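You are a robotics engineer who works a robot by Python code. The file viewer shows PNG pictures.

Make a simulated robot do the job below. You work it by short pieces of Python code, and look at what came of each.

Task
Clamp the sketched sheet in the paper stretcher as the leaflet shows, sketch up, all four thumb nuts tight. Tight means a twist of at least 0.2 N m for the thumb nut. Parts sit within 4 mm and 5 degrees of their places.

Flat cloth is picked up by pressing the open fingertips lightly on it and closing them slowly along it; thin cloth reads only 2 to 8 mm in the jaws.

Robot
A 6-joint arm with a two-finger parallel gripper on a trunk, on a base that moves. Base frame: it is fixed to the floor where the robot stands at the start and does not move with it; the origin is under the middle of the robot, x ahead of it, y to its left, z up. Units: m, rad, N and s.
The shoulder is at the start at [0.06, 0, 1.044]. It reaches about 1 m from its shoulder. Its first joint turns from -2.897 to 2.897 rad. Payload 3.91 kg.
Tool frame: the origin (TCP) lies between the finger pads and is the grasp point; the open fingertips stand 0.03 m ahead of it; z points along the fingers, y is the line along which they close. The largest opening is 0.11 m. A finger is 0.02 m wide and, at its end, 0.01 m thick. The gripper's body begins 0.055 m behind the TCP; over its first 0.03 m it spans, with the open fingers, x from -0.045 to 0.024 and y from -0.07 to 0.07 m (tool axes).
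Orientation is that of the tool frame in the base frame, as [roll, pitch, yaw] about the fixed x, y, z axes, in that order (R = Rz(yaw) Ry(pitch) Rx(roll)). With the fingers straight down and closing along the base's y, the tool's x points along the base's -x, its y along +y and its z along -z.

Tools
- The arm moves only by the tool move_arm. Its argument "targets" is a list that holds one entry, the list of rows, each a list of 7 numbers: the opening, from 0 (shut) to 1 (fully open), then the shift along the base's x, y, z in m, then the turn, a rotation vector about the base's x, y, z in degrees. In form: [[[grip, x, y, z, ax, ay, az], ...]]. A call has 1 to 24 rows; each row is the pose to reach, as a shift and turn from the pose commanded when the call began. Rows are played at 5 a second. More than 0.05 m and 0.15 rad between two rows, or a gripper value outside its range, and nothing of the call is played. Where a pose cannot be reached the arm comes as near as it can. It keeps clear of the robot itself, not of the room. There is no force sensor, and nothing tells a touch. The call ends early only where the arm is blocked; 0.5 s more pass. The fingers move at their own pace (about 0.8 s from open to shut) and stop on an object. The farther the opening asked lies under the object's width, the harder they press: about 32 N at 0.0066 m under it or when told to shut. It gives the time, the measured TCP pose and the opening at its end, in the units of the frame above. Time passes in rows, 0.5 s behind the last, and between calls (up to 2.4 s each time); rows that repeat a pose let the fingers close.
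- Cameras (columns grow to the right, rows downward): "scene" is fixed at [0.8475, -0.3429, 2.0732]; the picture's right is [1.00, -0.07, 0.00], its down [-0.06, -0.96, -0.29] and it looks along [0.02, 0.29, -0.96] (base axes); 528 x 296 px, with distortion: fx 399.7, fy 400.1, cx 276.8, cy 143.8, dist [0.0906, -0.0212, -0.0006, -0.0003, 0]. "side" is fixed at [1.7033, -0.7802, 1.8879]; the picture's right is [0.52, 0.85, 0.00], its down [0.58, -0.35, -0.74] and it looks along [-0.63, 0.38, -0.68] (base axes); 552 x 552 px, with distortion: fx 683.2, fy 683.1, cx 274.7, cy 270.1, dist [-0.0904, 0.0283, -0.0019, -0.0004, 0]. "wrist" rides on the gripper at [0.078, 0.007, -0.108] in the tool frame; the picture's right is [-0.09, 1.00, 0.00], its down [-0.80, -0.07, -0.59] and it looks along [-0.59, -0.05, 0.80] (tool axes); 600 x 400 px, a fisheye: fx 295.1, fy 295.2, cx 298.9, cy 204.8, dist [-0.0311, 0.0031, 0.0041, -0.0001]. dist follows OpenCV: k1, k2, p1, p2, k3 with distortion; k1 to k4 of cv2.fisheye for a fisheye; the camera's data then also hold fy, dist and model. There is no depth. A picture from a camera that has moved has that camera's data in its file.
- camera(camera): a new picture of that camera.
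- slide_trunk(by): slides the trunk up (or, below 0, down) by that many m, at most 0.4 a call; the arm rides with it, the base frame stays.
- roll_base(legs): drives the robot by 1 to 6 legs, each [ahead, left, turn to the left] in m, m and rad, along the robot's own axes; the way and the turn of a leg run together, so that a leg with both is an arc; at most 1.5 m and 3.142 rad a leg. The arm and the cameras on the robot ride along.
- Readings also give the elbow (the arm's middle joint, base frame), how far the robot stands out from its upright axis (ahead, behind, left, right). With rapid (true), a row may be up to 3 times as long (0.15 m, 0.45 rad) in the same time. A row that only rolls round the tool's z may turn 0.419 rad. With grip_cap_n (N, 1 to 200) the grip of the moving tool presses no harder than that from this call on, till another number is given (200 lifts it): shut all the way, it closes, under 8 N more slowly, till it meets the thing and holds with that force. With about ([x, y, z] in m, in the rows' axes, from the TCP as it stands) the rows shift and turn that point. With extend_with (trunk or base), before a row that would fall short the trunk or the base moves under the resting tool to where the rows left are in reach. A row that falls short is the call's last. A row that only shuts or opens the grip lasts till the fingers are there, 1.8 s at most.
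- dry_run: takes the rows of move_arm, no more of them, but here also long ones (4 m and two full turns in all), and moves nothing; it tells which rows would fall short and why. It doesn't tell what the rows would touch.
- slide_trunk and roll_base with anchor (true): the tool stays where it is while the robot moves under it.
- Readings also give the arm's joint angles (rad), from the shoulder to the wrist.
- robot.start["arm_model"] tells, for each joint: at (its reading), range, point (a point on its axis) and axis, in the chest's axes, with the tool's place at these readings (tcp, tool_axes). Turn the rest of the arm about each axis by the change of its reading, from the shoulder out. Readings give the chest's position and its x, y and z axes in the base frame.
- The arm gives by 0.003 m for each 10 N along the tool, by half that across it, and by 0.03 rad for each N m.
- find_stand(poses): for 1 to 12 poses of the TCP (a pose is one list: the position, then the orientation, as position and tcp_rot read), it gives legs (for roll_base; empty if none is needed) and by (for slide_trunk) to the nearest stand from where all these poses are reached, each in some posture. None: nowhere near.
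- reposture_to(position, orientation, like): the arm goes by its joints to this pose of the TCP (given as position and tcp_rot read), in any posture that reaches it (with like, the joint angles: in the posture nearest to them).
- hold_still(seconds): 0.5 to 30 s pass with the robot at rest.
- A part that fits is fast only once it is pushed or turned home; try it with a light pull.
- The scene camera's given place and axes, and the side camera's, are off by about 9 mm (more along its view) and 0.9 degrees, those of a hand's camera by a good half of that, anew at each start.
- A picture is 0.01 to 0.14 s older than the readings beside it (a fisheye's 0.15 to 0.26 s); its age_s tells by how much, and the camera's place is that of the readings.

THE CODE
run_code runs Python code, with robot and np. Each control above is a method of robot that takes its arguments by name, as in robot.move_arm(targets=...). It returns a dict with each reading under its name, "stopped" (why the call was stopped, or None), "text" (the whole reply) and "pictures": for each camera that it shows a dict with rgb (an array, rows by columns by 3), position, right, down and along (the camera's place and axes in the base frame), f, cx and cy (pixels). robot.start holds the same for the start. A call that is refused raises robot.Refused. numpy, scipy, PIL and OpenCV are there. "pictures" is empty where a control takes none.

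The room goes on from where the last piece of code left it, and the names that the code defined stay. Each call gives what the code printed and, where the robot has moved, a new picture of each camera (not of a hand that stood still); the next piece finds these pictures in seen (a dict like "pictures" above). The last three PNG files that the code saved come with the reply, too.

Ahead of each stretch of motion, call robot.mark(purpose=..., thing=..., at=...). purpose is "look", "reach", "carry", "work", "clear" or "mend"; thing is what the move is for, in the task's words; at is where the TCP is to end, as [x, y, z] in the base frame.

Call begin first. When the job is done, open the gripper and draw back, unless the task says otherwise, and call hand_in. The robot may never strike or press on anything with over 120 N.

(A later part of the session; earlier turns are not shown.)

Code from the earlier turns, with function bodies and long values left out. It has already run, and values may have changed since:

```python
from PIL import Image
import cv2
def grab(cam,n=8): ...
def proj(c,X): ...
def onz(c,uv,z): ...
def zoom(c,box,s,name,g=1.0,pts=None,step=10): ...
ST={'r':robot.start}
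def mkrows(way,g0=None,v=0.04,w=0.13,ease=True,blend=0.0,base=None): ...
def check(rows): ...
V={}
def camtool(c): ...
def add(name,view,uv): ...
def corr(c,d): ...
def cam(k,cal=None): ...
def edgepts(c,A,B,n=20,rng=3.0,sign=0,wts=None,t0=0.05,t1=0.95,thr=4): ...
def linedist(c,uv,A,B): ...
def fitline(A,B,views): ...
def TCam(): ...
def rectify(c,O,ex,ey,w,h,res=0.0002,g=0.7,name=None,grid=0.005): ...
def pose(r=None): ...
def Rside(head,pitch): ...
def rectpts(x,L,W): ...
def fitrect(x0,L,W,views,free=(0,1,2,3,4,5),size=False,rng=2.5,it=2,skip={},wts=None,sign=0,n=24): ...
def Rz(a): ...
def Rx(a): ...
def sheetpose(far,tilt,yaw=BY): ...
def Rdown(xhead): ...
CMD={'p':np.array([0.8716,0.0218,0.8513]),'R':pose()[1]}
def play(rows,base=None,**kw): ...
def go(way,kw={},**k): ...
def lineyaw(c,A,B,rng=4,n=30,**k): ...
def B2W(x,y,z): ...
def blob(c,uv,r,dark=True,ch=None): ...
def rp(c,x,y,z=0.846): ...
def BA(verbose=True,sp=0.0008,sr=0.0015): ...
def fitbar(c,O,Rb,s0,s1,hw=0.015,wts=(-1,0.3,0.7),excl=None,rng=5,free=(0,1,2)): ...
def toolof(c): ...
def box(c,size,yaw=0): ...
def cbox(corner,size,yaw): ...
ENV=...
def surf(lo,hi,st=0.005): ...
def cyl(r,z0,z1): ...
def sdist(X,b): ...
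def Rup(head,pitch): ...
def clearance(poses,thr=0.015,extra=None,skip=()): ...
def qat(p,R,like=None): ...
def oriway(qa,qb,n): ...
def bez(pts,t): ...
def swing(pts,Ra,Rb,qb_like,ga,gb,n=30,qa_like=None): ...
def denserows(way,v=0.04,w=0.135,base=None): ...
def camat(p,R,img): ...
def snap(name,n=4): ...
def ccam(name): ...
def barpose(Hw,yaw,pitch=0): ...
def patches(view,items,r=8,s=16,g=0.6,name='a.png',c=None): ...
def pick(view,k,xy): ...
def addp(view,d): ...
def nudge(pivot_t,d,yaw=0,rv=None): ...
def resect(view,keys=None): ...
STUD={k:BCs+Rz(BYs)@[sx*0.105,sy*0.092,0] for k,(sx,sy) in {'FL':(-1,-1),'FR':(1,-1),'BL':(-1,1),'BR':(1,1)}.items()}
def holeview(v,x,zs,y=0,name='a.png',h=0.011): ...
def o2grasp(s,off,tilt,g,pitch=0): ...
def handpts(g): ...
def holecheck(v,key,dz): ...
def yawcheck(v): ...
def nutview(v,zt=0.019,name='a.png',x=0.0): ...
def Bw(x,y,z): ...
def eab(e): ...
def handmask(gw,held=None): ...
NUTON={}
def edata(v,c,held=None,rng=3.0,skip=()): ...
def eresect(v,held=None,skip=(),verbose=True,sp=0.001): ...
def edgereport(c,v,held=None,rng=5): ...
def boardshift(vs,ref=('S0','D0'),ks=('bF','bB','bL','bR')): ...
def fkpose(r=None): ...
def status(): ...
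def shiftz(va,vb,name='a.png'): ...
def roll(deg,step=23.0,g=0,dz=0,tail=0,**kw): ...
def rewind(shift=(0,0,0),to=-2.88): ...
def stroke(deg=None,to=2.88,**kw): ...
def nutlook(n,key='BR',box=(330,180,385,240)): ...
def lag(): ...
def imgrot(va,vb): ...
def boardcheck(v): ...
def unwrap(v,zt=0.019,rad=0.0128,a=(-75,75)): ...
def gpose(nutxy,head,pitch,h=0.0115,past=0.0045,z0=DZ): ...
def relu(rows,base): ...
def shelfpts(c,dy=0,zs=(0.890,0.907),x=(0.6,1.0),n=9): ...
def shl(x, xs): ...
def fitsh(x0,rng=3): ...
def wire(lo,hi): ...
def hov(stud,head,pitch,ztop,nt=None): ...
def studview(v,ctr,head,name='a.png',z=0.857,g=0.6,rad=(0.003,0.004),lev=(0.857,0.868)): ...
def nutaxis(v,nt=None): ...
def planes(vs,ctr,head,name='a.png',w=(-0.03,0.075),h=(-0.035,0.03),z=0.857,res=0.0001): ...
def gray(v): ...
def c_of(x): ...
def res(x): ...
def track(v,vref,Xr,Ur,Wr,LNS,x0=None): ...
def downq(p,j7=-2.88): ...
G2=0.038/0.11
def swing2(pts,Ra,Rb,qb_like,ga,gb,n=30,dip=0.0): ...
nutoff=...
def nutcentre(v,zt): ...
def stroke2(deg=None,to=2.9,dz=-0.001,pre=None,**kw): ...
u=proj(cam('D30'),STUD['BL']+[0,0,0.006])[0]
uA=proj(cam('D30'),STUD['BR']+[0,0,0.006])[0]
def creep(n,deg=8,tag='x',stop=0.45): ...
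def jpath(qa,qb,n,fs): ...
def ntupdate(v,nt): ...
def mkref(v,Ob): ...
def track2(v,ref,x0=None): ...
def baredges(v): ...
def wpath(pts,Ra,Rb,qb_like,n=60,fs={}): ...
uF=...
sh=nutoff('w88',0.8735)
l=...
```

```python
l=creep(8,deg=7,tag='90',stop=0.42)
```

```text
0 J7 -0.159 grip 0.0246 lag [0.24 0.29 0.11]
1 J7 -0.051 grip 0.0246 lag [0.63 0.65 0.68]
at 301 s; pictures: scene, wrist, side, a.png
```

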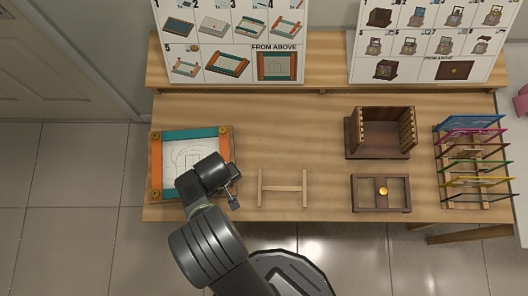

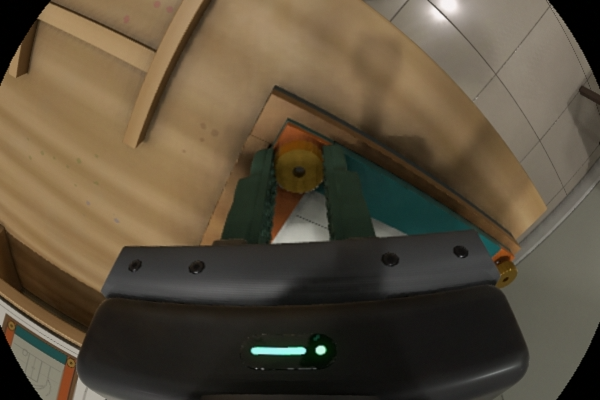

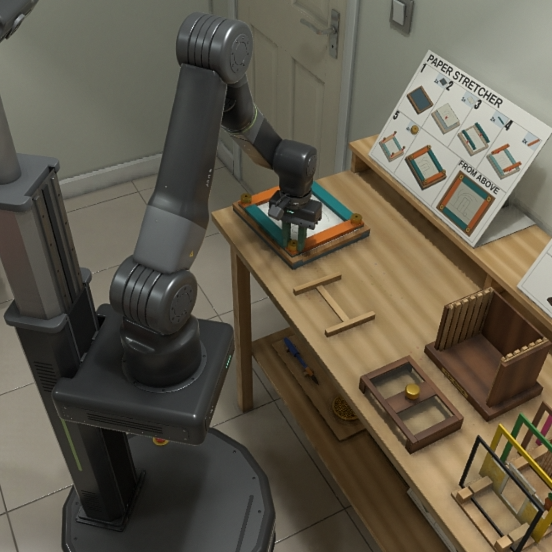

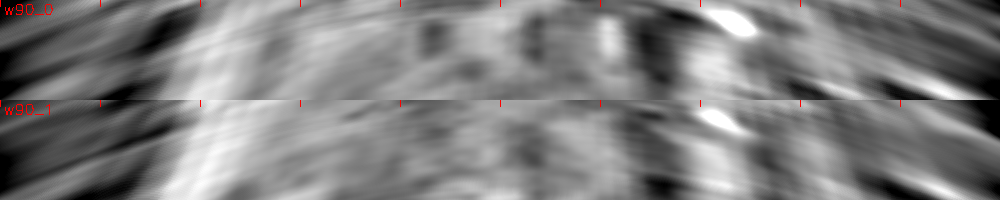

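```python
l=creep(1,deg=4,tag='91',stop=0.9)
V['D91']=grab('side',4); boardcheck('D91'); print(np.round(blob(V['D91'],uF,2.2),2)); nutview('w91_0',zt=0.019)
```

```text
0 J7 0.021 grip 0.0247 lag [0.67 0.58 0.62]
board edges (start: bF 1.5 1.0, bR 2.9 1.4): ['bF 1.4 1.8', 'bR 2.5 3.0']
[293.23 242.6 ]
at 302 s; pictures: scene, wrist, side, a.png
```

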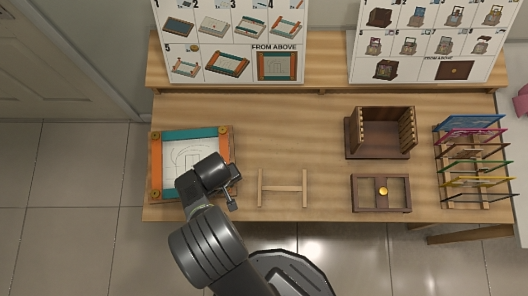

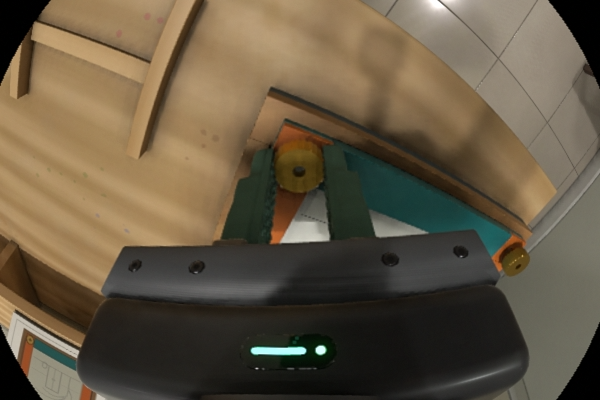

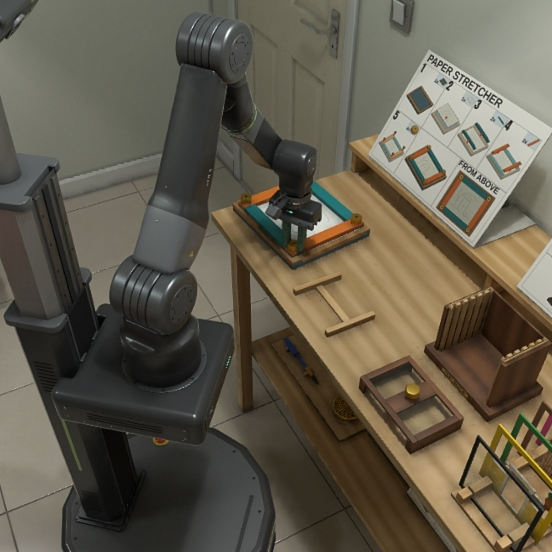

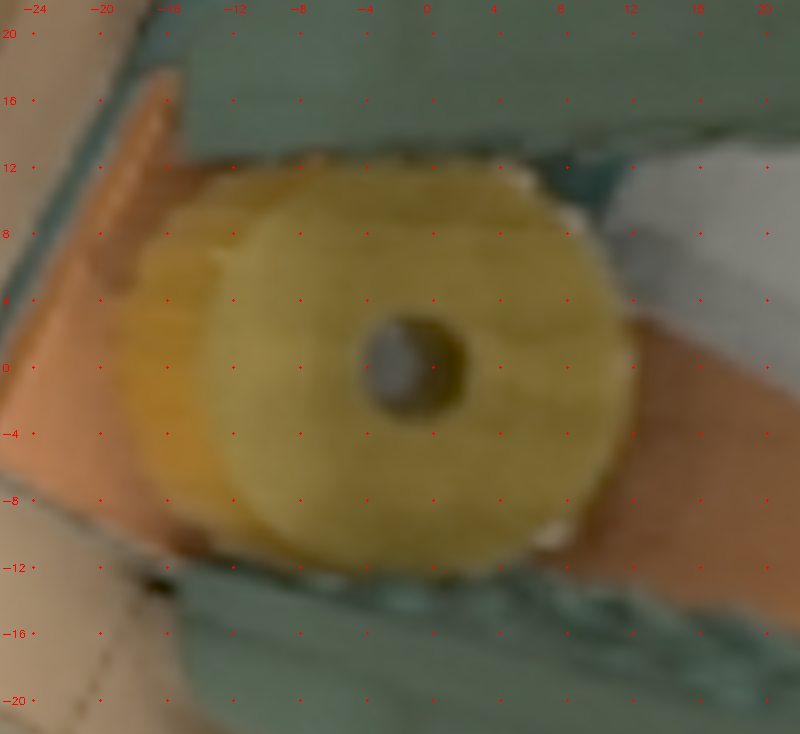

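```python
def polar(v,zt=0.019):
    tc=camat(np.zeros(3),np.eye(3),V[v]); C=nutcentre(v,zt)
    an=np.radians(np.arange(110,250,0.15)); rr=np.arange(0.0105,0.0155,0.00005)
    X=np.stack(np.broadcast_arrays(C[0]+rr[:,None]*np.cos(an)[None],C[1]+rr[:,None]*np.sin(an)[None],C[2]),-1)
    uv=proj(tc,X.reshape(-1,3)).reshape(len(rr),len(an),2).astype(np.float32)
    o=cv2.remap(V[v]['frgb'].astype(np.float32),uv[...,0],uv[...,1],cv2.INTER_CUBIC); o=np.ascontiguousarray(np.clip(o/np.percentile(o,98)*255,0,255).astype(np.uint8))
    cv2.putText(o,v,(3,14),0,0.5,(255,0,0),1)
    for x in range(0,len(an),int(round(10/0.15))): cv2.line(o,(x,0),(x,6),(255,0,0),1)
    return o
Image.fromarray(np.vstack([polar(v) for v in('w89_0','w89_1','w90_0','w90_1','w91_0','w68_0','w68_1','w68_2','w69_0')])).save('a.png')
Image.fromarray(np.vstack([unwrap(v,zt=0.019) for v in('w89_0','w89_1','w90_0','w90_1','w91_0')])).save('b.png')
```

```text
at 302 s; pictures: a.png, b.png
```

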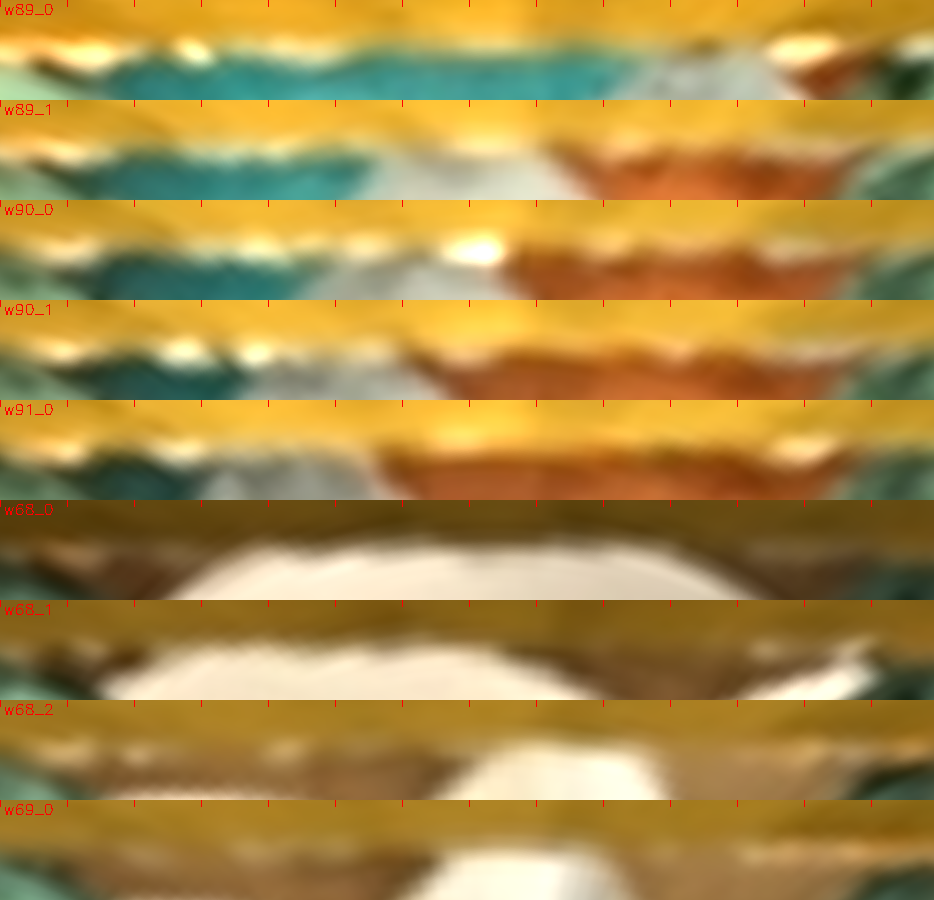

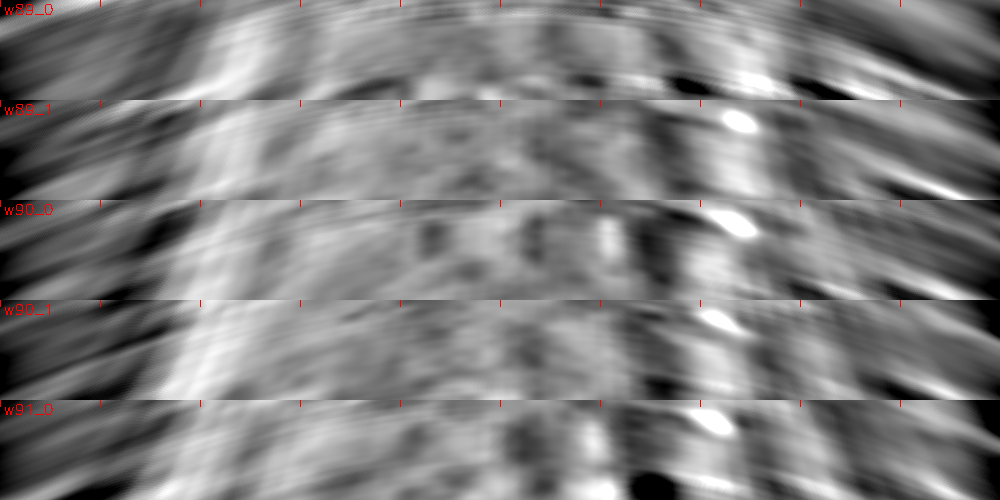

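```python
ST['r']=robot.hold_still(seconds=0.5); lag()
ims=[unwrap('w91_0',zt=0.019)]
for i in range(3):
    l=creep(1,deg=5,tag='92%d'%i,stop=2); ims.append(unwrap('w92%d_0'%i,zt=0.019))
    if ST['r']['grip_width']>0.0252 or l>0.9: break
Image.fromarray(np.vstack(ims)).save('a.png')
V['D92']=grab('side',4); boardcheck('D92')
```

```text
lag [0.27 0.41 0.33]
0 J7 0.106 grip 0.0247 lag [0.76 0.59 0.58]
0 J7 0.194 grip 0.0251 lag [0.63 0.61 0.54]
0 J7 0.291 grip 0.0259 lag [0.42 0.28 0.48]
board edges (start: bF 1.5 1.0, bR 2.9 1.4): ['bF 1.5 2.1', 'bR 2.7 3.0']
at 304 s; pictures: scene, wrist, side, a.png
```

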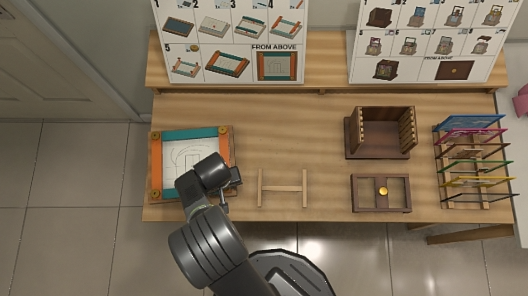

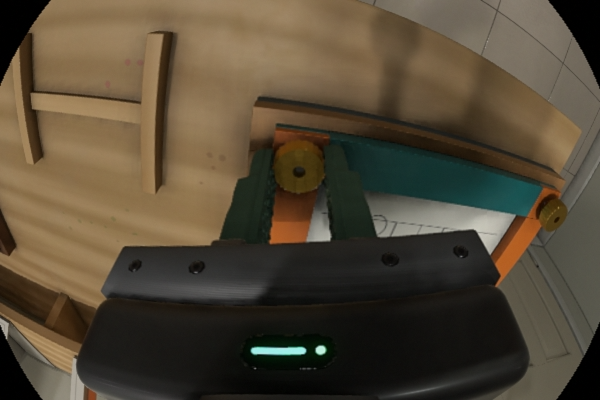

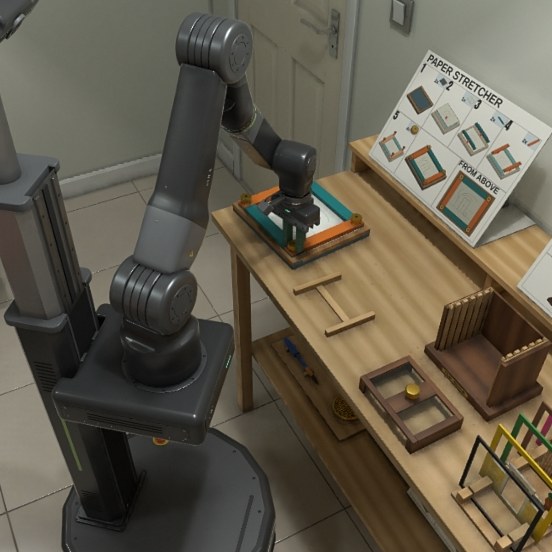

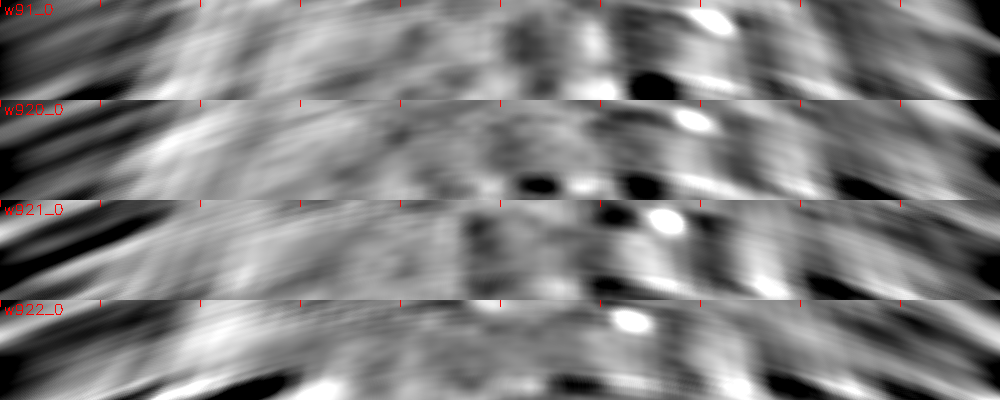

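```python
NUTON['FR']=0.872; ENV['nutFR']=box([0.696,-0.1115,0.8645],[0.026,0.026,0.015])
p0,R0=CMD['p'].copy(),CMD['R'].copy(); up=p0+[0,0,0.026]
pD=np.array([0.4856,-0.1192,0.8955]); qD,RD,hd=downq(pD,-2.9); top=pD+[0,0,0.026]; print(np.round(qD,2),hd)
J=wpath([up,up+[-0.01,0,0.022],top+[0.01,0,0.022],top],R0,RD,qD)
ST_g=ST['g']; ST['g']=G2; rows=denserows([(a,b_,G2) for a,b_,q in J],0.035,0.30,(up,R0)); ST['g']=ST_g
rows+=[(pD+[0,0,0.018],RD,G2),(pD+[0,0,0.007],RD,G2),(pD,RD,G2)]
d=robot.dry_run(targets=[relu(([(up,R0,G2)]+rows)[:24],(p0,R0))])['text']; cl=clearance(rows[:-3],0.03); print(len(rows),d,cl)
if 'every row' in d and len(rows)<=24 and min(cl.values(),default=99)>10:
    robot.mark(purpose='clear',thing='thumb nut',at=[float(x) for x in up])
    play([(p0,R0,G2),(p0+[0,0,0.010],R0,G2),(up,R0,G2)])
    robot.mark(purpose='reach',thing='thumb nut',at=[float(x) for x in pD])
    r=play(rows,rapid=True); robot.hold_still(seconds=0.8)
    snap('w93',6); V['D93']=grab('side',4); sh=nutoff('w93',0.8775); nutview('w93',zt=0.018); boardcheck('D93'); status()
```

```text
[-1.63  0.84  0.    1.42 -0.    0.88 -2.9 ] 126.254790744625
16 every row is in reach {('fing', 'studFR'): 24.3, ('fing', 'nutFR'): 18.4, ('fing', 'nutFL'): 13.5, ('fing', 'studFL'): 25.5}
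{'stopped': None, 'time': 305.4, 'position': [0.6968, -0.1119, 0.9165], 'tcp_rot': [-3.141, 0.004, -1.339], 'grip_width': 0.0375, 'joint angles': [-1.279, 0.635, 0.0, 1.756, -0.003, 0.747, 0.298], 'robot x, y, heading': [0.8172, -0.5561, 0.817]}
miss cam [ 1.42  0.45 -0.24  0.14 -0.16 -0.14] reading [ 0.9 -0.8 -1.1]
{'stopped': None, 'time': 309.0, 'position': [0.4863, -0.12, 0.8947], 'tcp_rot': [3.14, 0.003, 2.202], 'grip_width': 0.0375, 'joint angles': [-1.628, 0.843, 0.0, 1.415, 0.0, 0.885, -2.896], 'robot x, y, heading': [0.8172, -0.5561, 0.817]}
miss cam [-2.4  -0.52  0.54 -0.15 -0.1  -0.07] reading [ 0.7 -0.8 -0.8]
w93 nut in tool [ 0.14  1.55 18.  ] shift [1.17 1.03]
board edges (start: bF 1.5 1.0, bR 2.9 1.4): ['bF 1.5 2.4', 'bR 2.7 3.0']
cmd z 0.8955 fk-cmd [-2.1 -1.  -2. ] fk rot [-0.15 -0.23 -0.08]
at 310 s; pictures: scene, wrist, side, a.png
```

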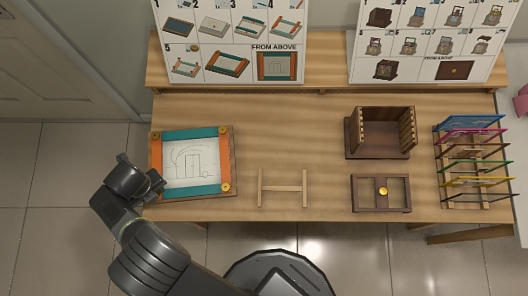

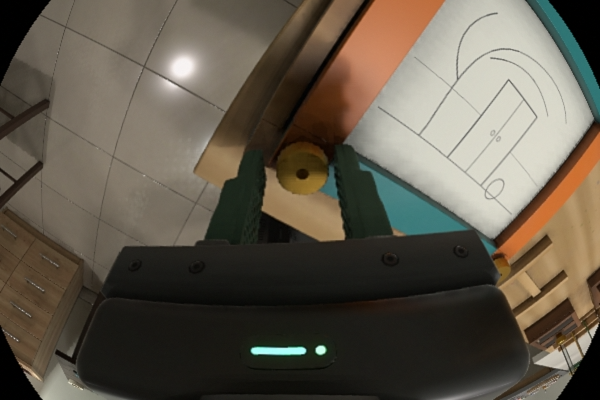

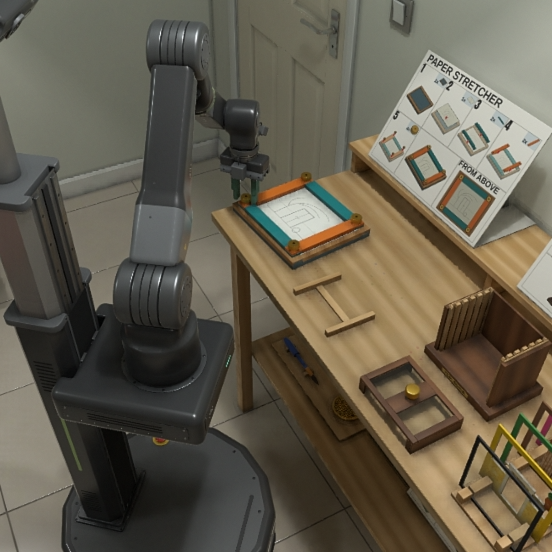

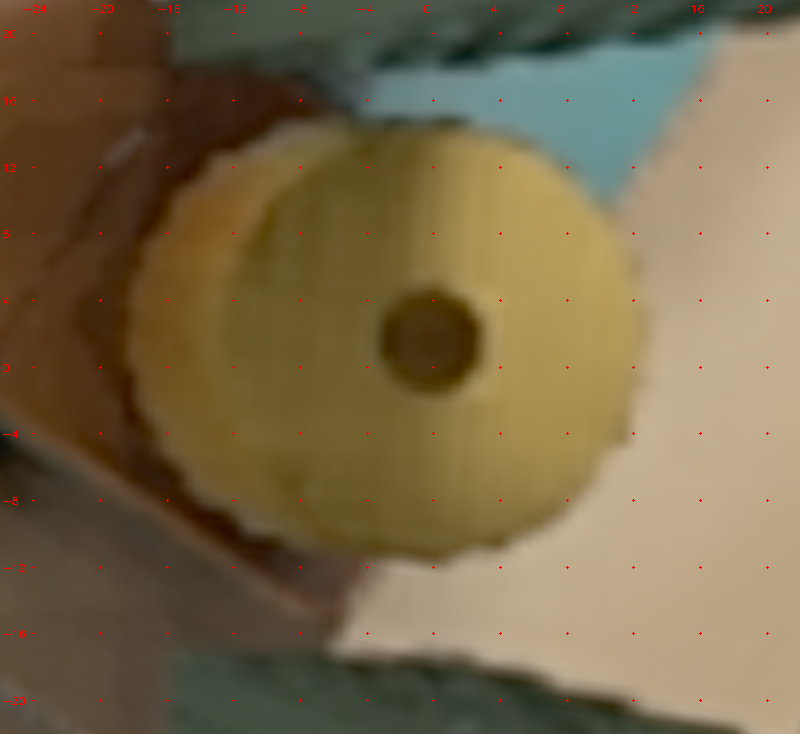

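```python
robot.mark(purpose='work',thing='thumb nut',at=[0.4863,-0.1186,0.8915])
uL=proj(cam('D30'),STUD['FL']+[0,0,0.008])[0]
stroke2(pre=(0.0007,0.0006,0),dz=-0.0013); l=lag()
for i in range(3):
    if l>0.1: break
    rewind(to=-2.9); snap('w94_%d'%i,3); sh=nutoff('w94_%d'%i,0.8765-0.001*i)
    if np.linalg.norm(sh)>0.003: print('off!'); break
    stroke2(dz=-0.0008,pre=sh*0.5 if np.linalg.norm(sh)>0.0012 else None); l=lag()
    V['D94']=grab('side',4); print(np.round(blob(V['D94'],uL,2.2),2)); boardcheck('D94')
snap('w95',6); nutoff('w95',0.8735); nutview('w95',zt=0.018)
```

```text
{'stopped': None, 'time': 313.8, 'position': [0.4856, -0.1206, 0.8955], 'tcp_rot': [-3.141, 0.008, 2.684], 'grip_width': 0.0246, 'joint angles': [-1.627, 0.845, 0.0, 1.415, 0.0, 0.888, 2.906], 'robot x, y, heading': [0.8172, -0.5561, 0.817]}
miss cam [-0.2  -1.16  0.5  -0.2  -0.3  -0.34] reading [-0.7 -2.   1.3]
cmd z 0.8942 fk-cmd [-1.4 -2.3 -1.4] fk rot [-0.31 -0.43 -0.48]
lag [-0.34 -0.39 -0.48]
{'stopped': None, 'time': 317.9, 'position': [0.4875, -0.1202, 0.894], 'tcp_rot': [-3.141, 0.003, 2.219], 'grip_width': 0.0335, 'joint angles': [-1.623, 0.843, 0.0, 1.417, 0.003, 0.883, -2.92], 'robot x, y, heading': [0.8172, -0.5561, 0.817]}
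miss cam [ 0.5   0.4   0.32 -0.29  0.02  0.31] reading [ 1.2 -1.6 -0.2]
w94_0 nut in tool [-0.24 -0.7  17.7 ] shift [-0.42 -0.61]
{'stopped': None, 'time': 322.2, 'position': [0.4861, -0.1199, 0.8931], 'tcp_rot': [-3.14, 0.005, 2.672], 'grip_width': 0.0245, 'joint angles': [-1.625, 0.845, 0.0, 1.419, 0.002, 0.881, 2.915], 'robot x, y, heading': [0.8172, -0.5561, 0.817]}
miss cam [ 0.61 -0.88 -0.01 -0.23 -0.19 -0.2 ] reading [-0.2 -1.3 -0.3]
cmd z 0.8934 fk-cmd [-0.5 -2.  -1.8] fk rot [-0.28 -0.24 -0.39]
lag [-0.2  -0.27 -0.39]
[245.75 196.6 ]
board edges (start: bF 1.5 1.0, bR 2.9 1.4): ['bF 1.7 2.4', 'bR 2.6 2.6']
{'stopped': None, 'time': 326.2, 'position': [0.486, -0.1207, 0.8928], 'tcp_rot': [3.137, 0.004, 2.21], 'grip_width': 0.0334, 'joint angles': [-1.627, 0.845, 0.0, 1.419, -0.005, 0.88, -2.902], 'robot x, y, heading': [0.8172, -0.5561, 0.817]}
miss cam [-0.36  0.33  0.35  0.04 -0.28  0.07] reading [-0.3 -2.1 -0.6]
w94_1 nut in tool [-0.46 -0.62 17.9 ] shift [-0.22 -0.73]
{'stopped': None, 'time': 330.1, 'position': [0.487, -0.1206, 0.8915], 'tcp_rot': [-3.139, 0.005, 2.687], 'grip_width': 0.0246, 'joint angles': [-1.625, 0.845, 0.0, 1.419, 0.003, 0.881, 2.899], 'robot x, y, heading': [0.8172, -0.5561, 0.817]}
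miss cam [ 1.67 -2.   -0.27 -0.28 -0.2  -0.19] reading [ 0.7 -2.  -1.1]
cmd z 0.8926 fk-cmd [-0.4 -1.9 -1.1] fk rot [-0.32 -0.21 -0.25]
lag [-0.19 -0.16 -0.25]
[245.81 196.61]
board edges (start: bF 1.5 1.0, bR 2.9 1.4): ['bF 1.7 2.6', 'bR 2.4 2.6']
{'stopped': None, 'time': 334.3, 'position': [0.4861, -0.1181, 0.8919], 'tcp_rot': [-3.14, 0.002, 2.21], 'grip_width': 0.0337, 'joint angles': [-1.625, 0.845, 0.0, 1.419, 0.002, 0.876, -2.908], 'robot x, y, heading': [0.8172, -0.5561, 0.817]}
miss cam [-1.28 -0.21  1.5  -0.12  0.05  0.32] reading [-0.2  0.5 -0.7]
w94_2 nut in tool [-0.6  -0.15 18.1 ] shift [ 0.23 -0.57]
{'stopped': None, 'time': 338.1, 'position': [0.4864, -0.1209, 0.8914], 'tcp_rot': [-3.137, 0.01, 2.673], 'grip_width': 0.0246, 'joint angles': [-1.627, 0.85, 0.0, 1.415, 0.0, 0.885, 2.913], 'robot x, y, heading': [0.8172, -0.5561, 0.817]}
miss cam [ 0.67 -1.04  0.48 -0.44 -0.48 -0.41] reading [ 0.1 -2.3 -0.4]
cmd z 0.8918 fk-cmd [-0.7 -1.8 -2.2] fk rot [-0.39 -0.51 -0.31]
lag [-0.41 -0.45 -0.31]
[245.93 197.14]
board edges (start: bF 1.5 1.0, bR 2.9 1.4): ['bF 1.8 2.6', 'bR 2.6 2.6']
w95 nut in tool [ 0.8   0.12 18.3 ] shift [-0.66  0.47]
at 338 s; pictures: scene, wrist, side, a.png
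```

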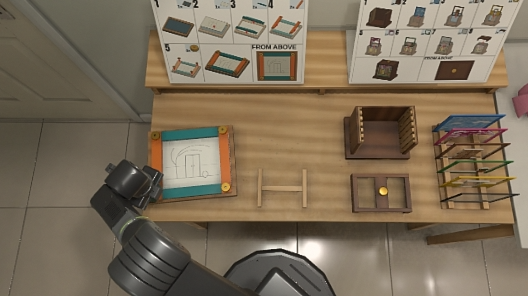

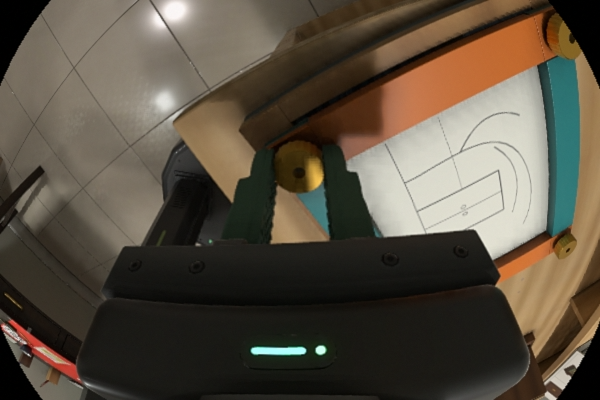

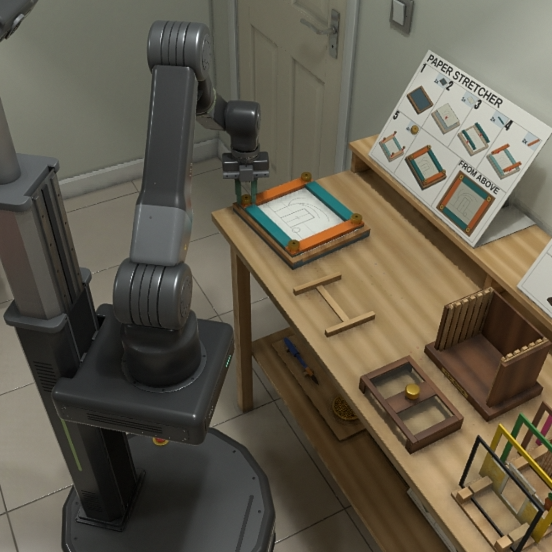

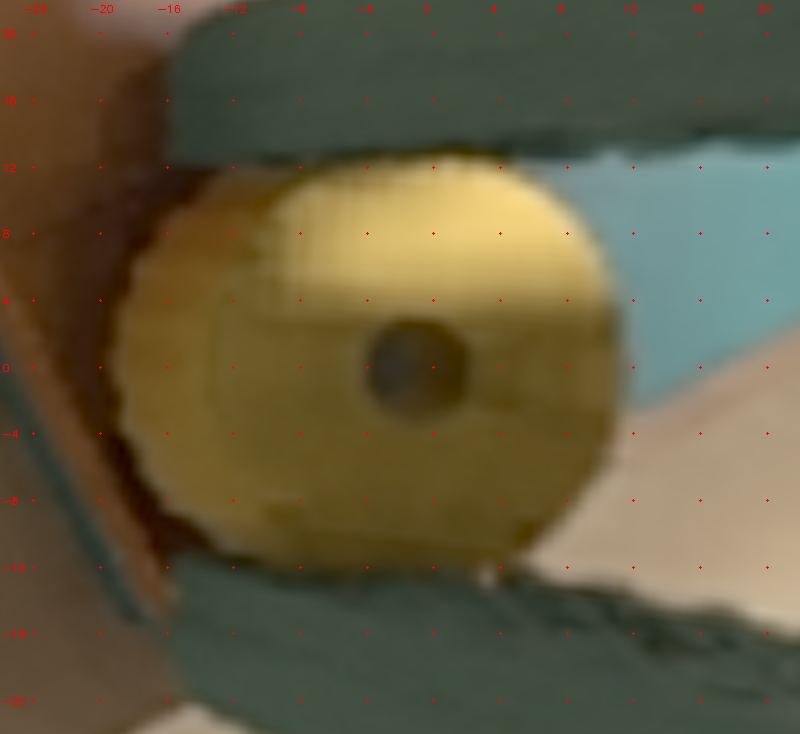

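```python
rewind(to=-1.6); snap('w96',4); sh=nutoff('w96',0.8735)
stroke2(deg=135,dz=-0.0002,pre=sh*0.5 if np.linalg.norm(sh)>0.0012 else None); l=lag()
if l<0.2: l=creep(6,deg=14,tag='97',stop=0.2)
```

```text
{'stopped': None, 'time': 341.4, 'position': [0.4864, -0.1203, 0.8916], 'tcp_rot': [3.139, 0.001, 0.912], 'grip_width': 0.0336, 'joint angles': [-1.627, 0.845, 0.0, 1.421, 0.0, 0.874, -1.606], 'robot x, y, heading': [0.8172, -0.5561, 0.817]}
miss cam [-0.29 -0.61 -0.13 -0.07 -0.11 -0.05] reading [ 0.1 -1.7 -0.2]
w96 nut in tool [ 0.89  0.19 18.3 ] shift [0.69 0.59]
{'stopped': None, 'time': 343.7, 'position': [0.4865, -0.1201, 0.8925], 'tcp_rot': [-3.14, -0.001, -1.451], 'grip_width': 0.0246, 'joint angles': [-1.625, 0.846, 0.0, 1.419, 0.002, 0.876, 0.754], 'robot x, y, heading': [0.8172, -0.5561, 0.817]}
miss cam [ 0.37 -0.81  0.69 -0.23 -0.16 -0.3 ] reading [ 0.2 -1.5  0.9]
cmd z 0.8916 fk-cmd [-1.1 -0.9 -0.6] fk rot [-0.15 -0.08 -0.37]
lag [-0.3  -0.31 -0.37]
0 J7 0.991 grip 0.0246 lag [0.21 0.17 0.03]
1 J7 1.246 grip 0.0246 lag [ 0.01 -0.04  0.01]
2 J7 1.477 grip 0.0246 lag [0.72 0.67 0.65]
at 345 s; pictures: scene, wrist, side, a.png
```

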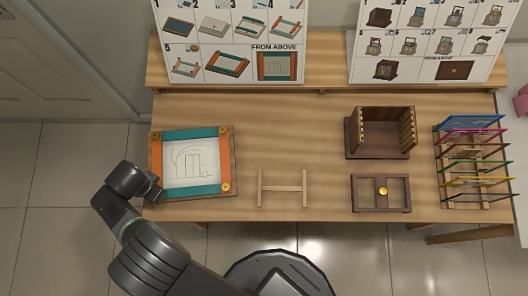

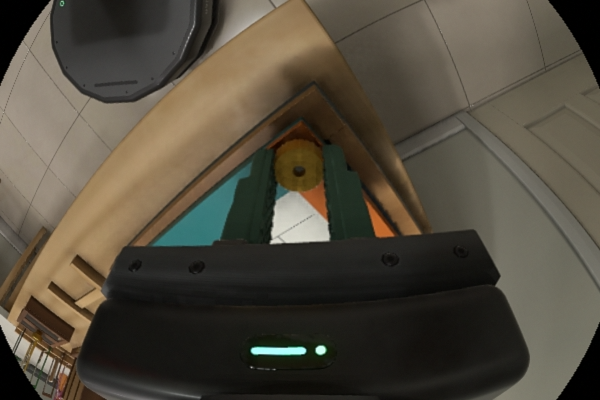

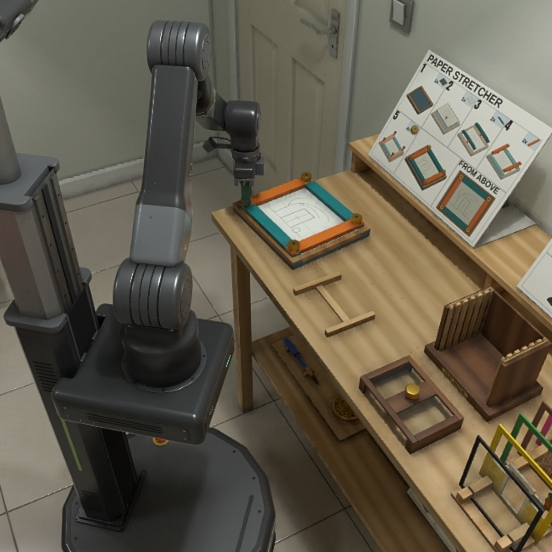

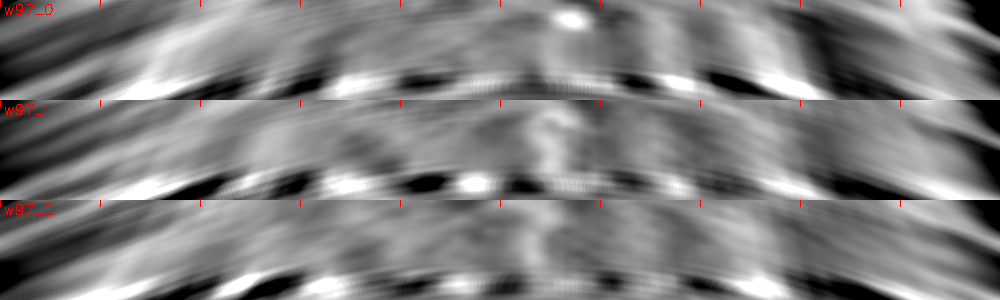

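```python
ims=[unwrap('w97_2',zt=0.019)]
for i in range(4):
    l=creep(1,deg=6,tag='98%d'%i,stop=2); ims.append(unwrap('w98%d_0'%i,zt=0.019))
    if ST['r']['grip_width']>0.0253 or l>1.0: break
Image.fromarray(np.vstack(ims)).save('a.png')
V['D98']=grab('side',4); boardcheck('D98')
```

```text
0 J7 1.581 grip 0.0248 lag [0.5  0.48 0.62]
0 J7 1.682 grip 0.0253 lag [0.57 0.46 0.53]
0 J7 1.794 grip 0.0258 lag [0.37 0.28 0.34]
board edges (start: bF 1.5 1.0, bR 2.9 1.4): ['bF 1.8 2.6', 'bR 2.6 2.6']
at 347 s; pictures: scene, wrist, side, a.png
```

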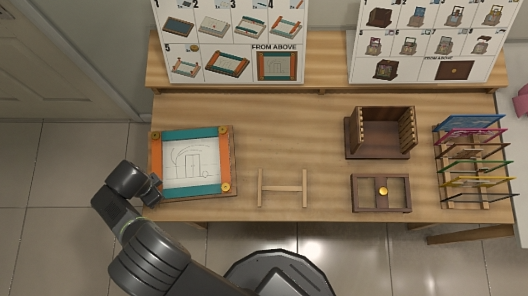

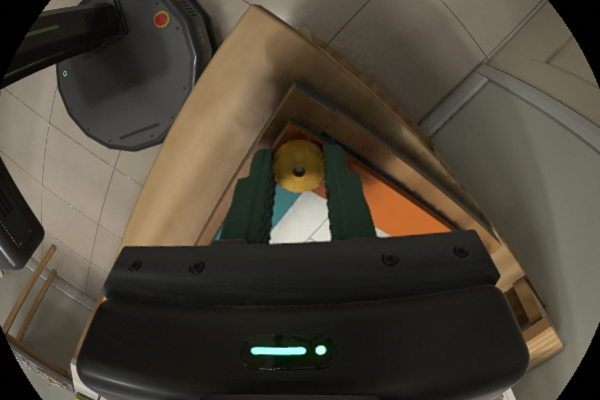

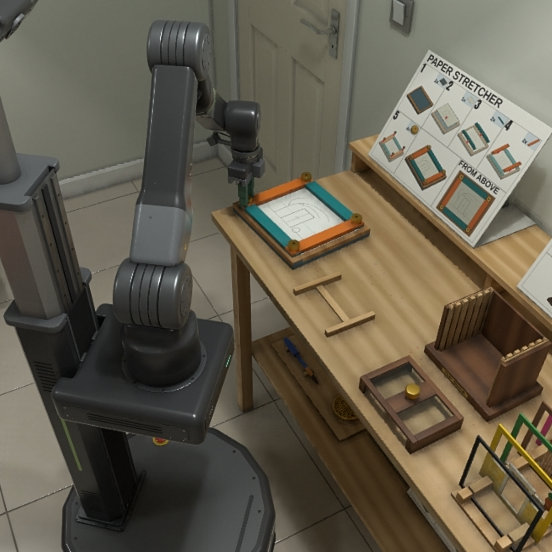

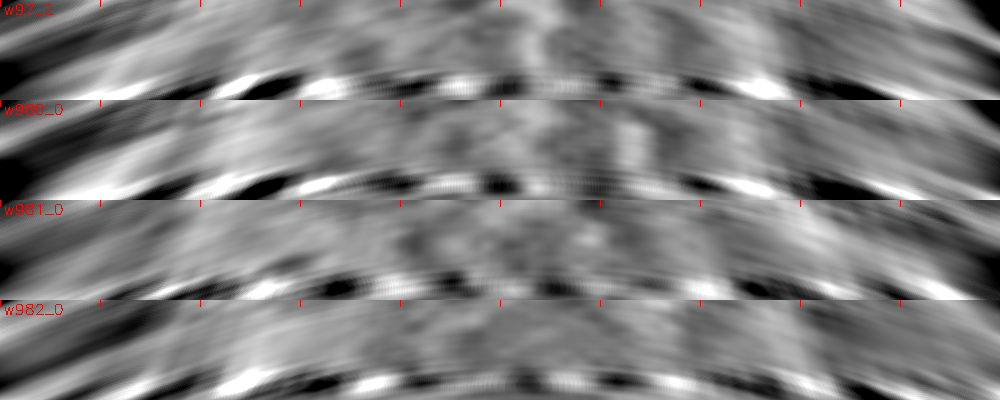

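```python
NUTON['FL']=0.872; ENV['nutFL']=box([0.4863,-0.1186,0.8645],[0.026,0.026,0.015])
p0,R0=CMD['p'].copy(),CMD['R'].copy(); end=p0+[0.0,-0.10,0.14]
rows=[(p0,R0,G2)]+mkrows([(p0+[0,0,0.035],R0,0.45,0.02),(end,R0,1.0)],g0=G2,base=(p0,R0),v=0.04,blend=0.7)
e=check(rows); print(clearance(rows[3:],0.02))
if e<1e-3:
    robot.mark(purpose='clear',thing='thumb nut',at=[float(x) for x in end])
    play(rows); robot.hold_still(seconds=0.5)
    snap('w99',8); V['D99']=grab('side',10); V['S99']=grab('scene',10); boardcheck('D99')
    zoom(V['D99'],(220,160,390,280),7,'a.png',0.75)
    zoom(V['S99'],(135,10,315,215),5,'b.png',0.8)
    zoom(V['w99'],(0,0,600,400),2,'c.png',0.7,step=50)
```

```text
rows 8 end q [-1.79  0.51  1.53 -0.    1.1   1.96] err 0.0000 step 0.07 minJ6 0.87
{}
{'stopped': None, 'time': 349.4, 'position': [0.4863, -0.2215, 1.0307], 'tcp_rot': [-3.14, -0.002, -2.495], 'grip_width': 0.1096, 'joint angles': [-1.789, 0.51, 0.0, 1.532, 0.002, 1.1, 1.962], 'robot x, y, heading': [0.8172, -0.5561, 0.817]}
miss cam [ 1.37  0.33 -0.15 -0.17  0.02 -0.1 ] reading [ 0.  -2.9 -0.9]
board edges (start: bF 1.5 1.0, bR 2.9 1.4): ['bF 1.8 2.6', 'bR 2.6 2.7']
at 350 s; pictures: scene, wrist, side, a.png, b.png, c.png
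```

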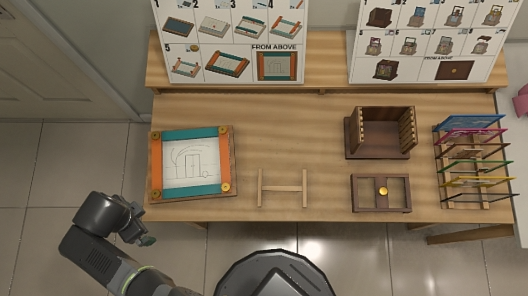

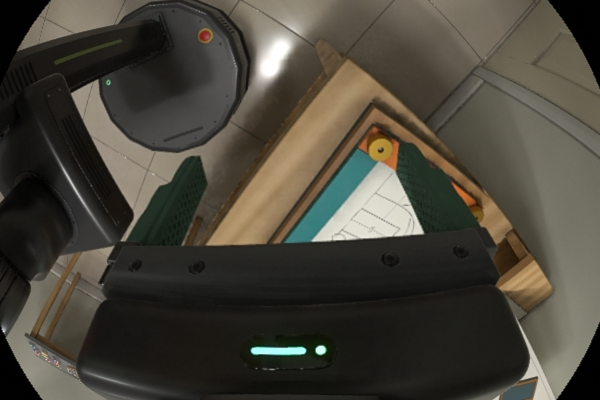

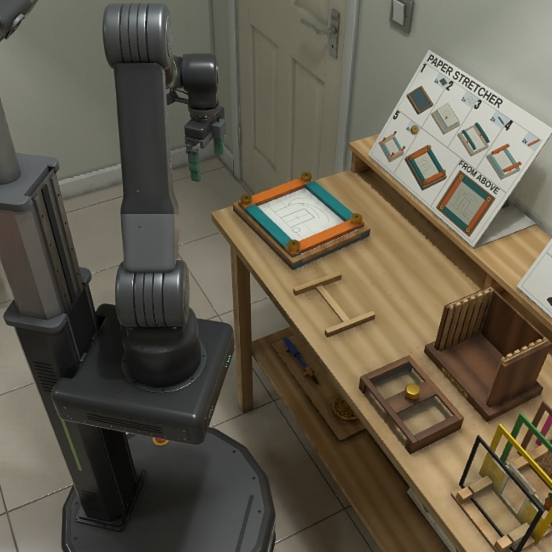

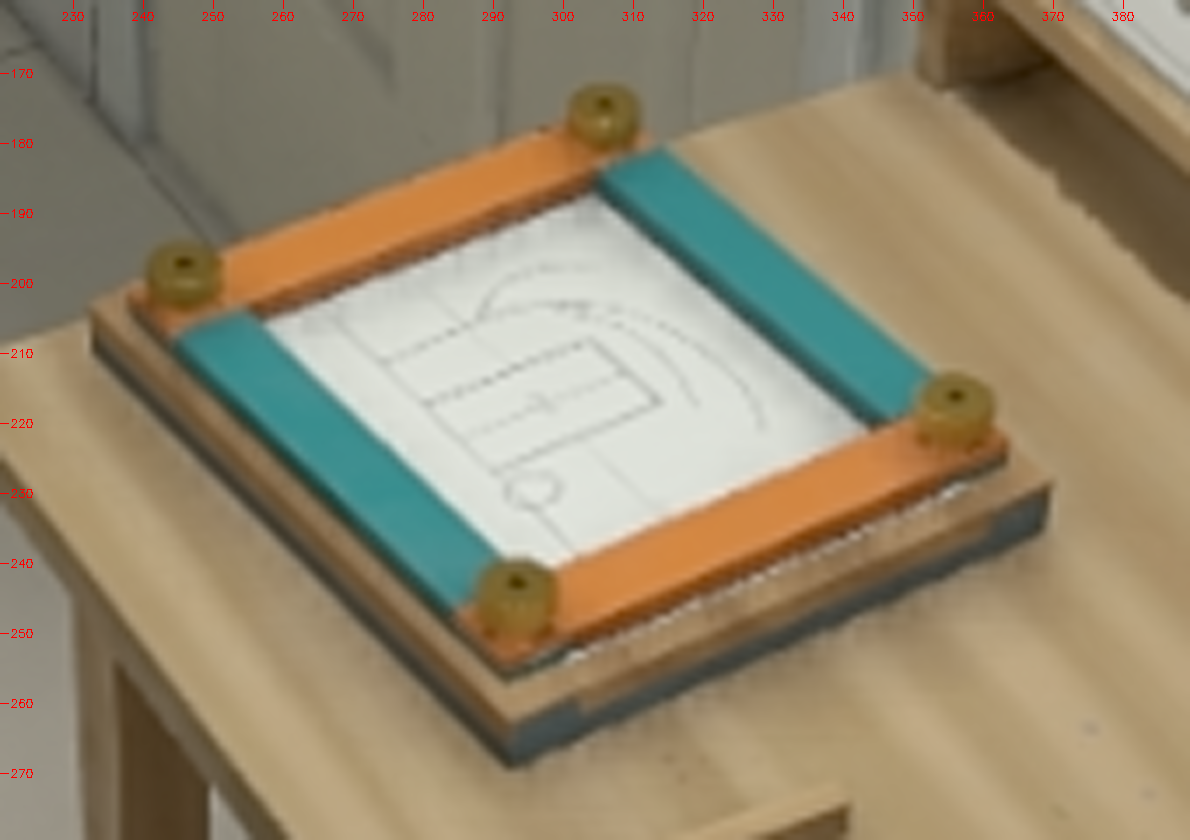

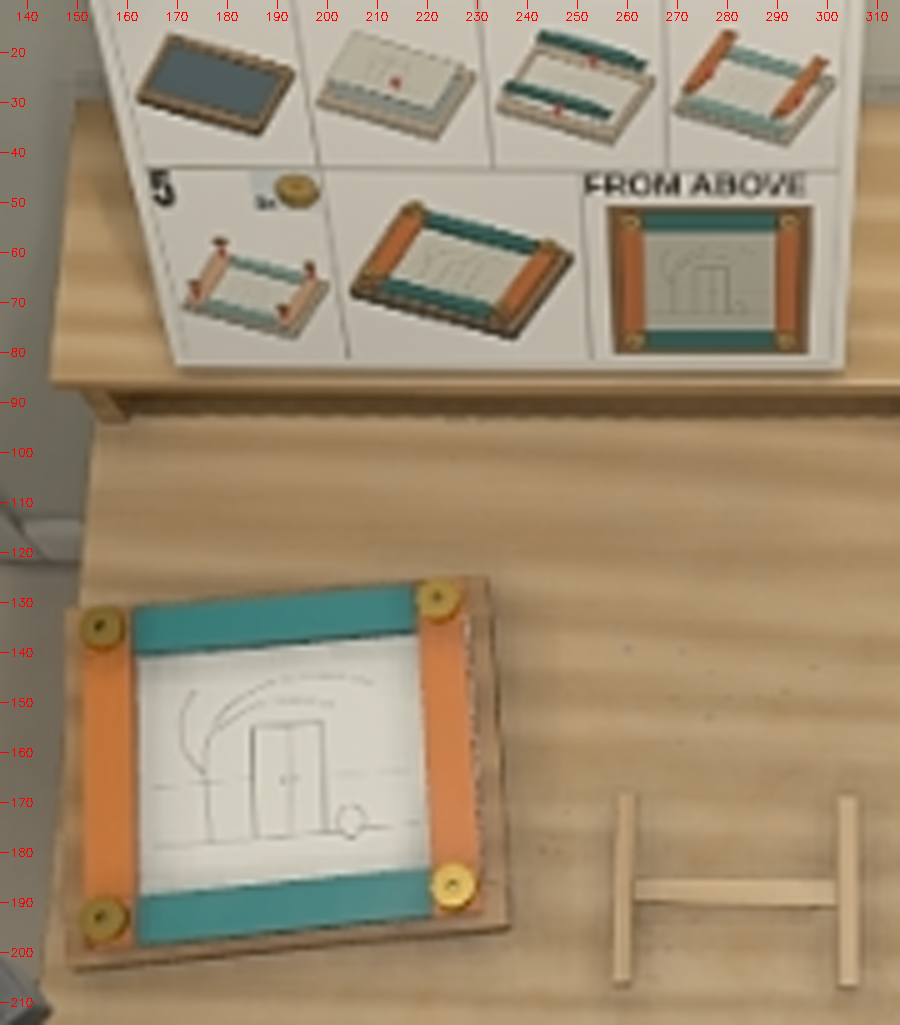

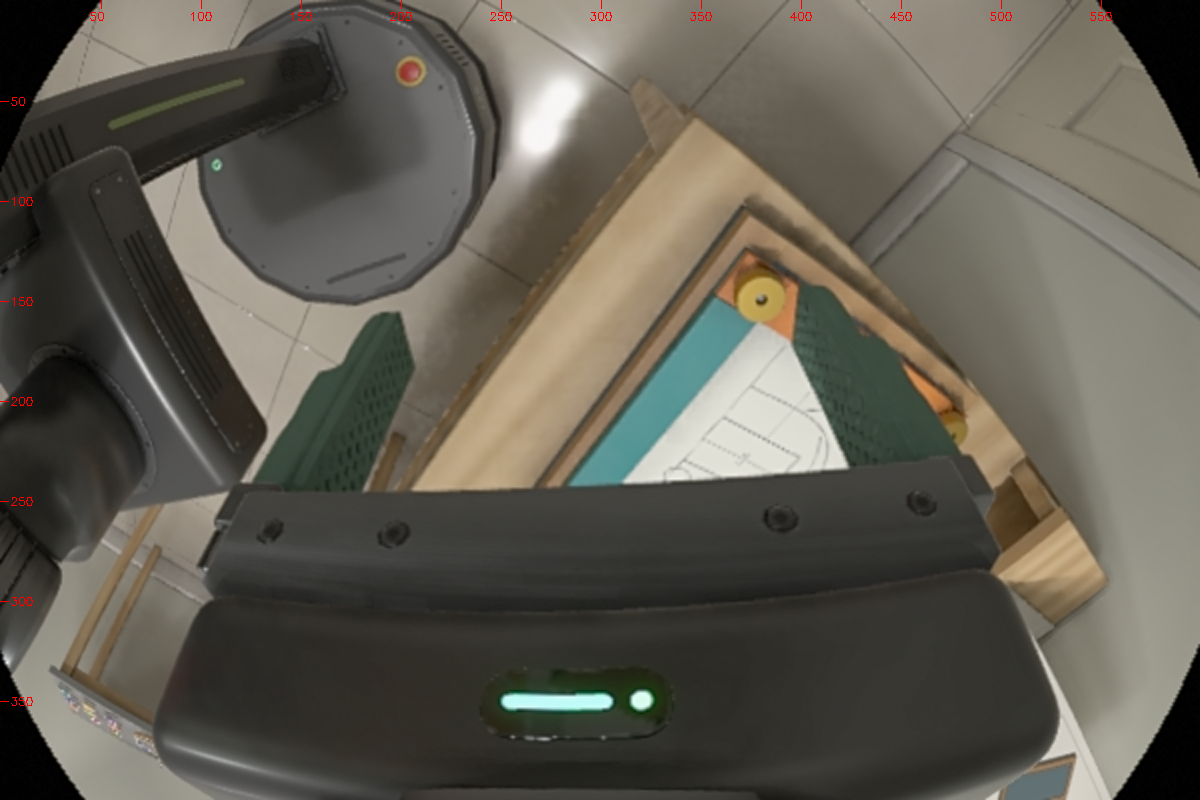

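```python
for k,u_,ref in(('BR',uA,'D52'),('BL',u,'D69'),('FR',uF,'D92'),('FL',uL,'D94')):
    b_=blob(V['D99'],u_+[0,0.8],2.2); print(k,'now',np.round(b_,2),'earlier',np.round(blob(V[ref],u_+[0,0.8],2.2),2),'xy at z=.872',np.round(onz(cam('D30'),b_,0.872)[0][:2],4))
def norm(v): 
    a=V[v].get('frgb',V[v]['rgb']).astype(np.float32); return a/np.median(a[40:220,340:520])*120
a,b_=norm('S0'),norm('S99'); dif=np.clip(np.abs(a-b_)*3,0,255)
Image.fromarray(np.vstack([np.clip(a,0,255),np.clip(b_,0,255),dif]).astype(np.uint8)).resize((792,1332),Image.BICUBIC).save('a.png')
```

```text
BR now [356.06 216.17] earlier [356.18 216.26] xy at z=.872 [0.6902 0.0718]
BL now [305.87 174.52] earlier [305.63 174.37] xy at z=.872 [0.4805 0.064 ]
FR now [293.38 242.64] earlier [292.29 242.47] xy at z=.872 [ 0.6958 -0.1118]
FL now [245.91 197.27] earlier [245.93 197.14] xy at z=.872 [ 0.4868 -0.1193]
at 350 s; pictures: a.png
```

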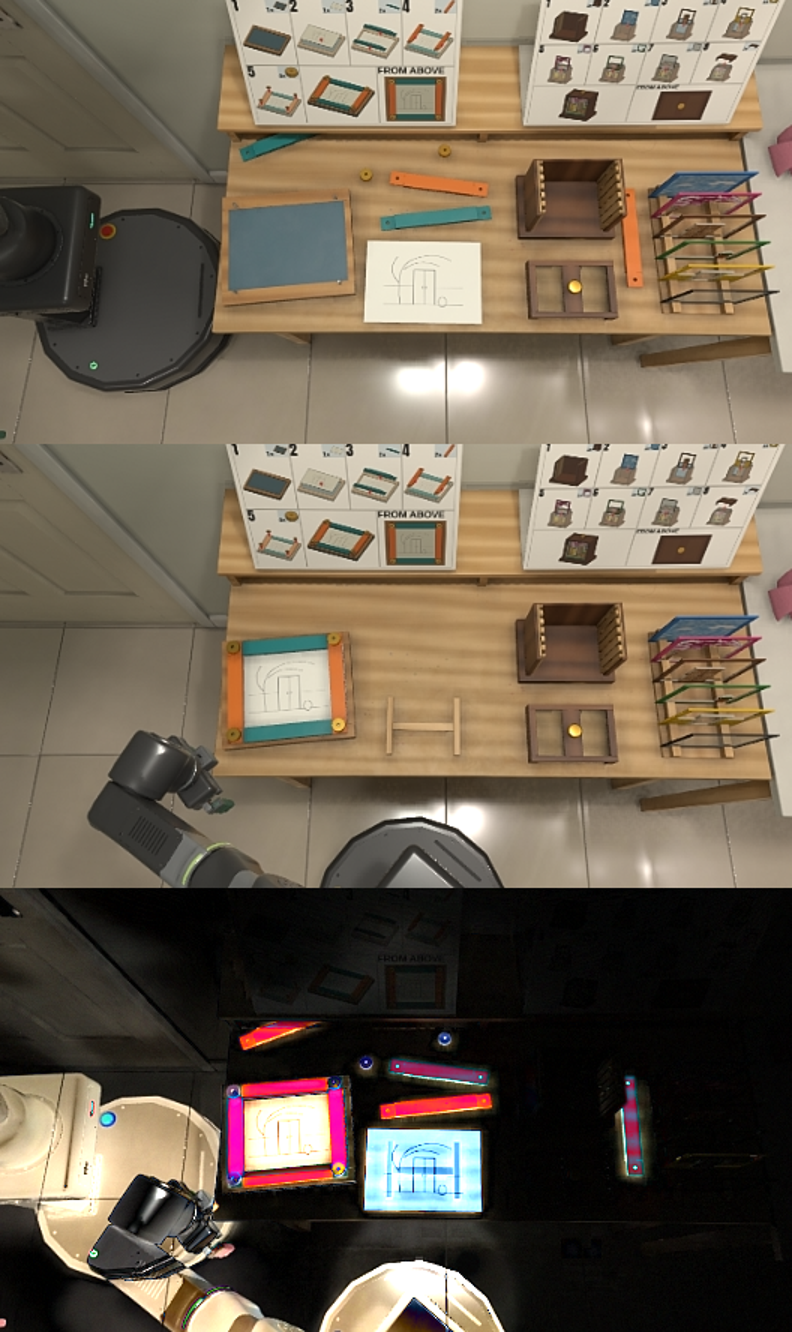

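Request:
hand_in()

```text
Handed in.
```

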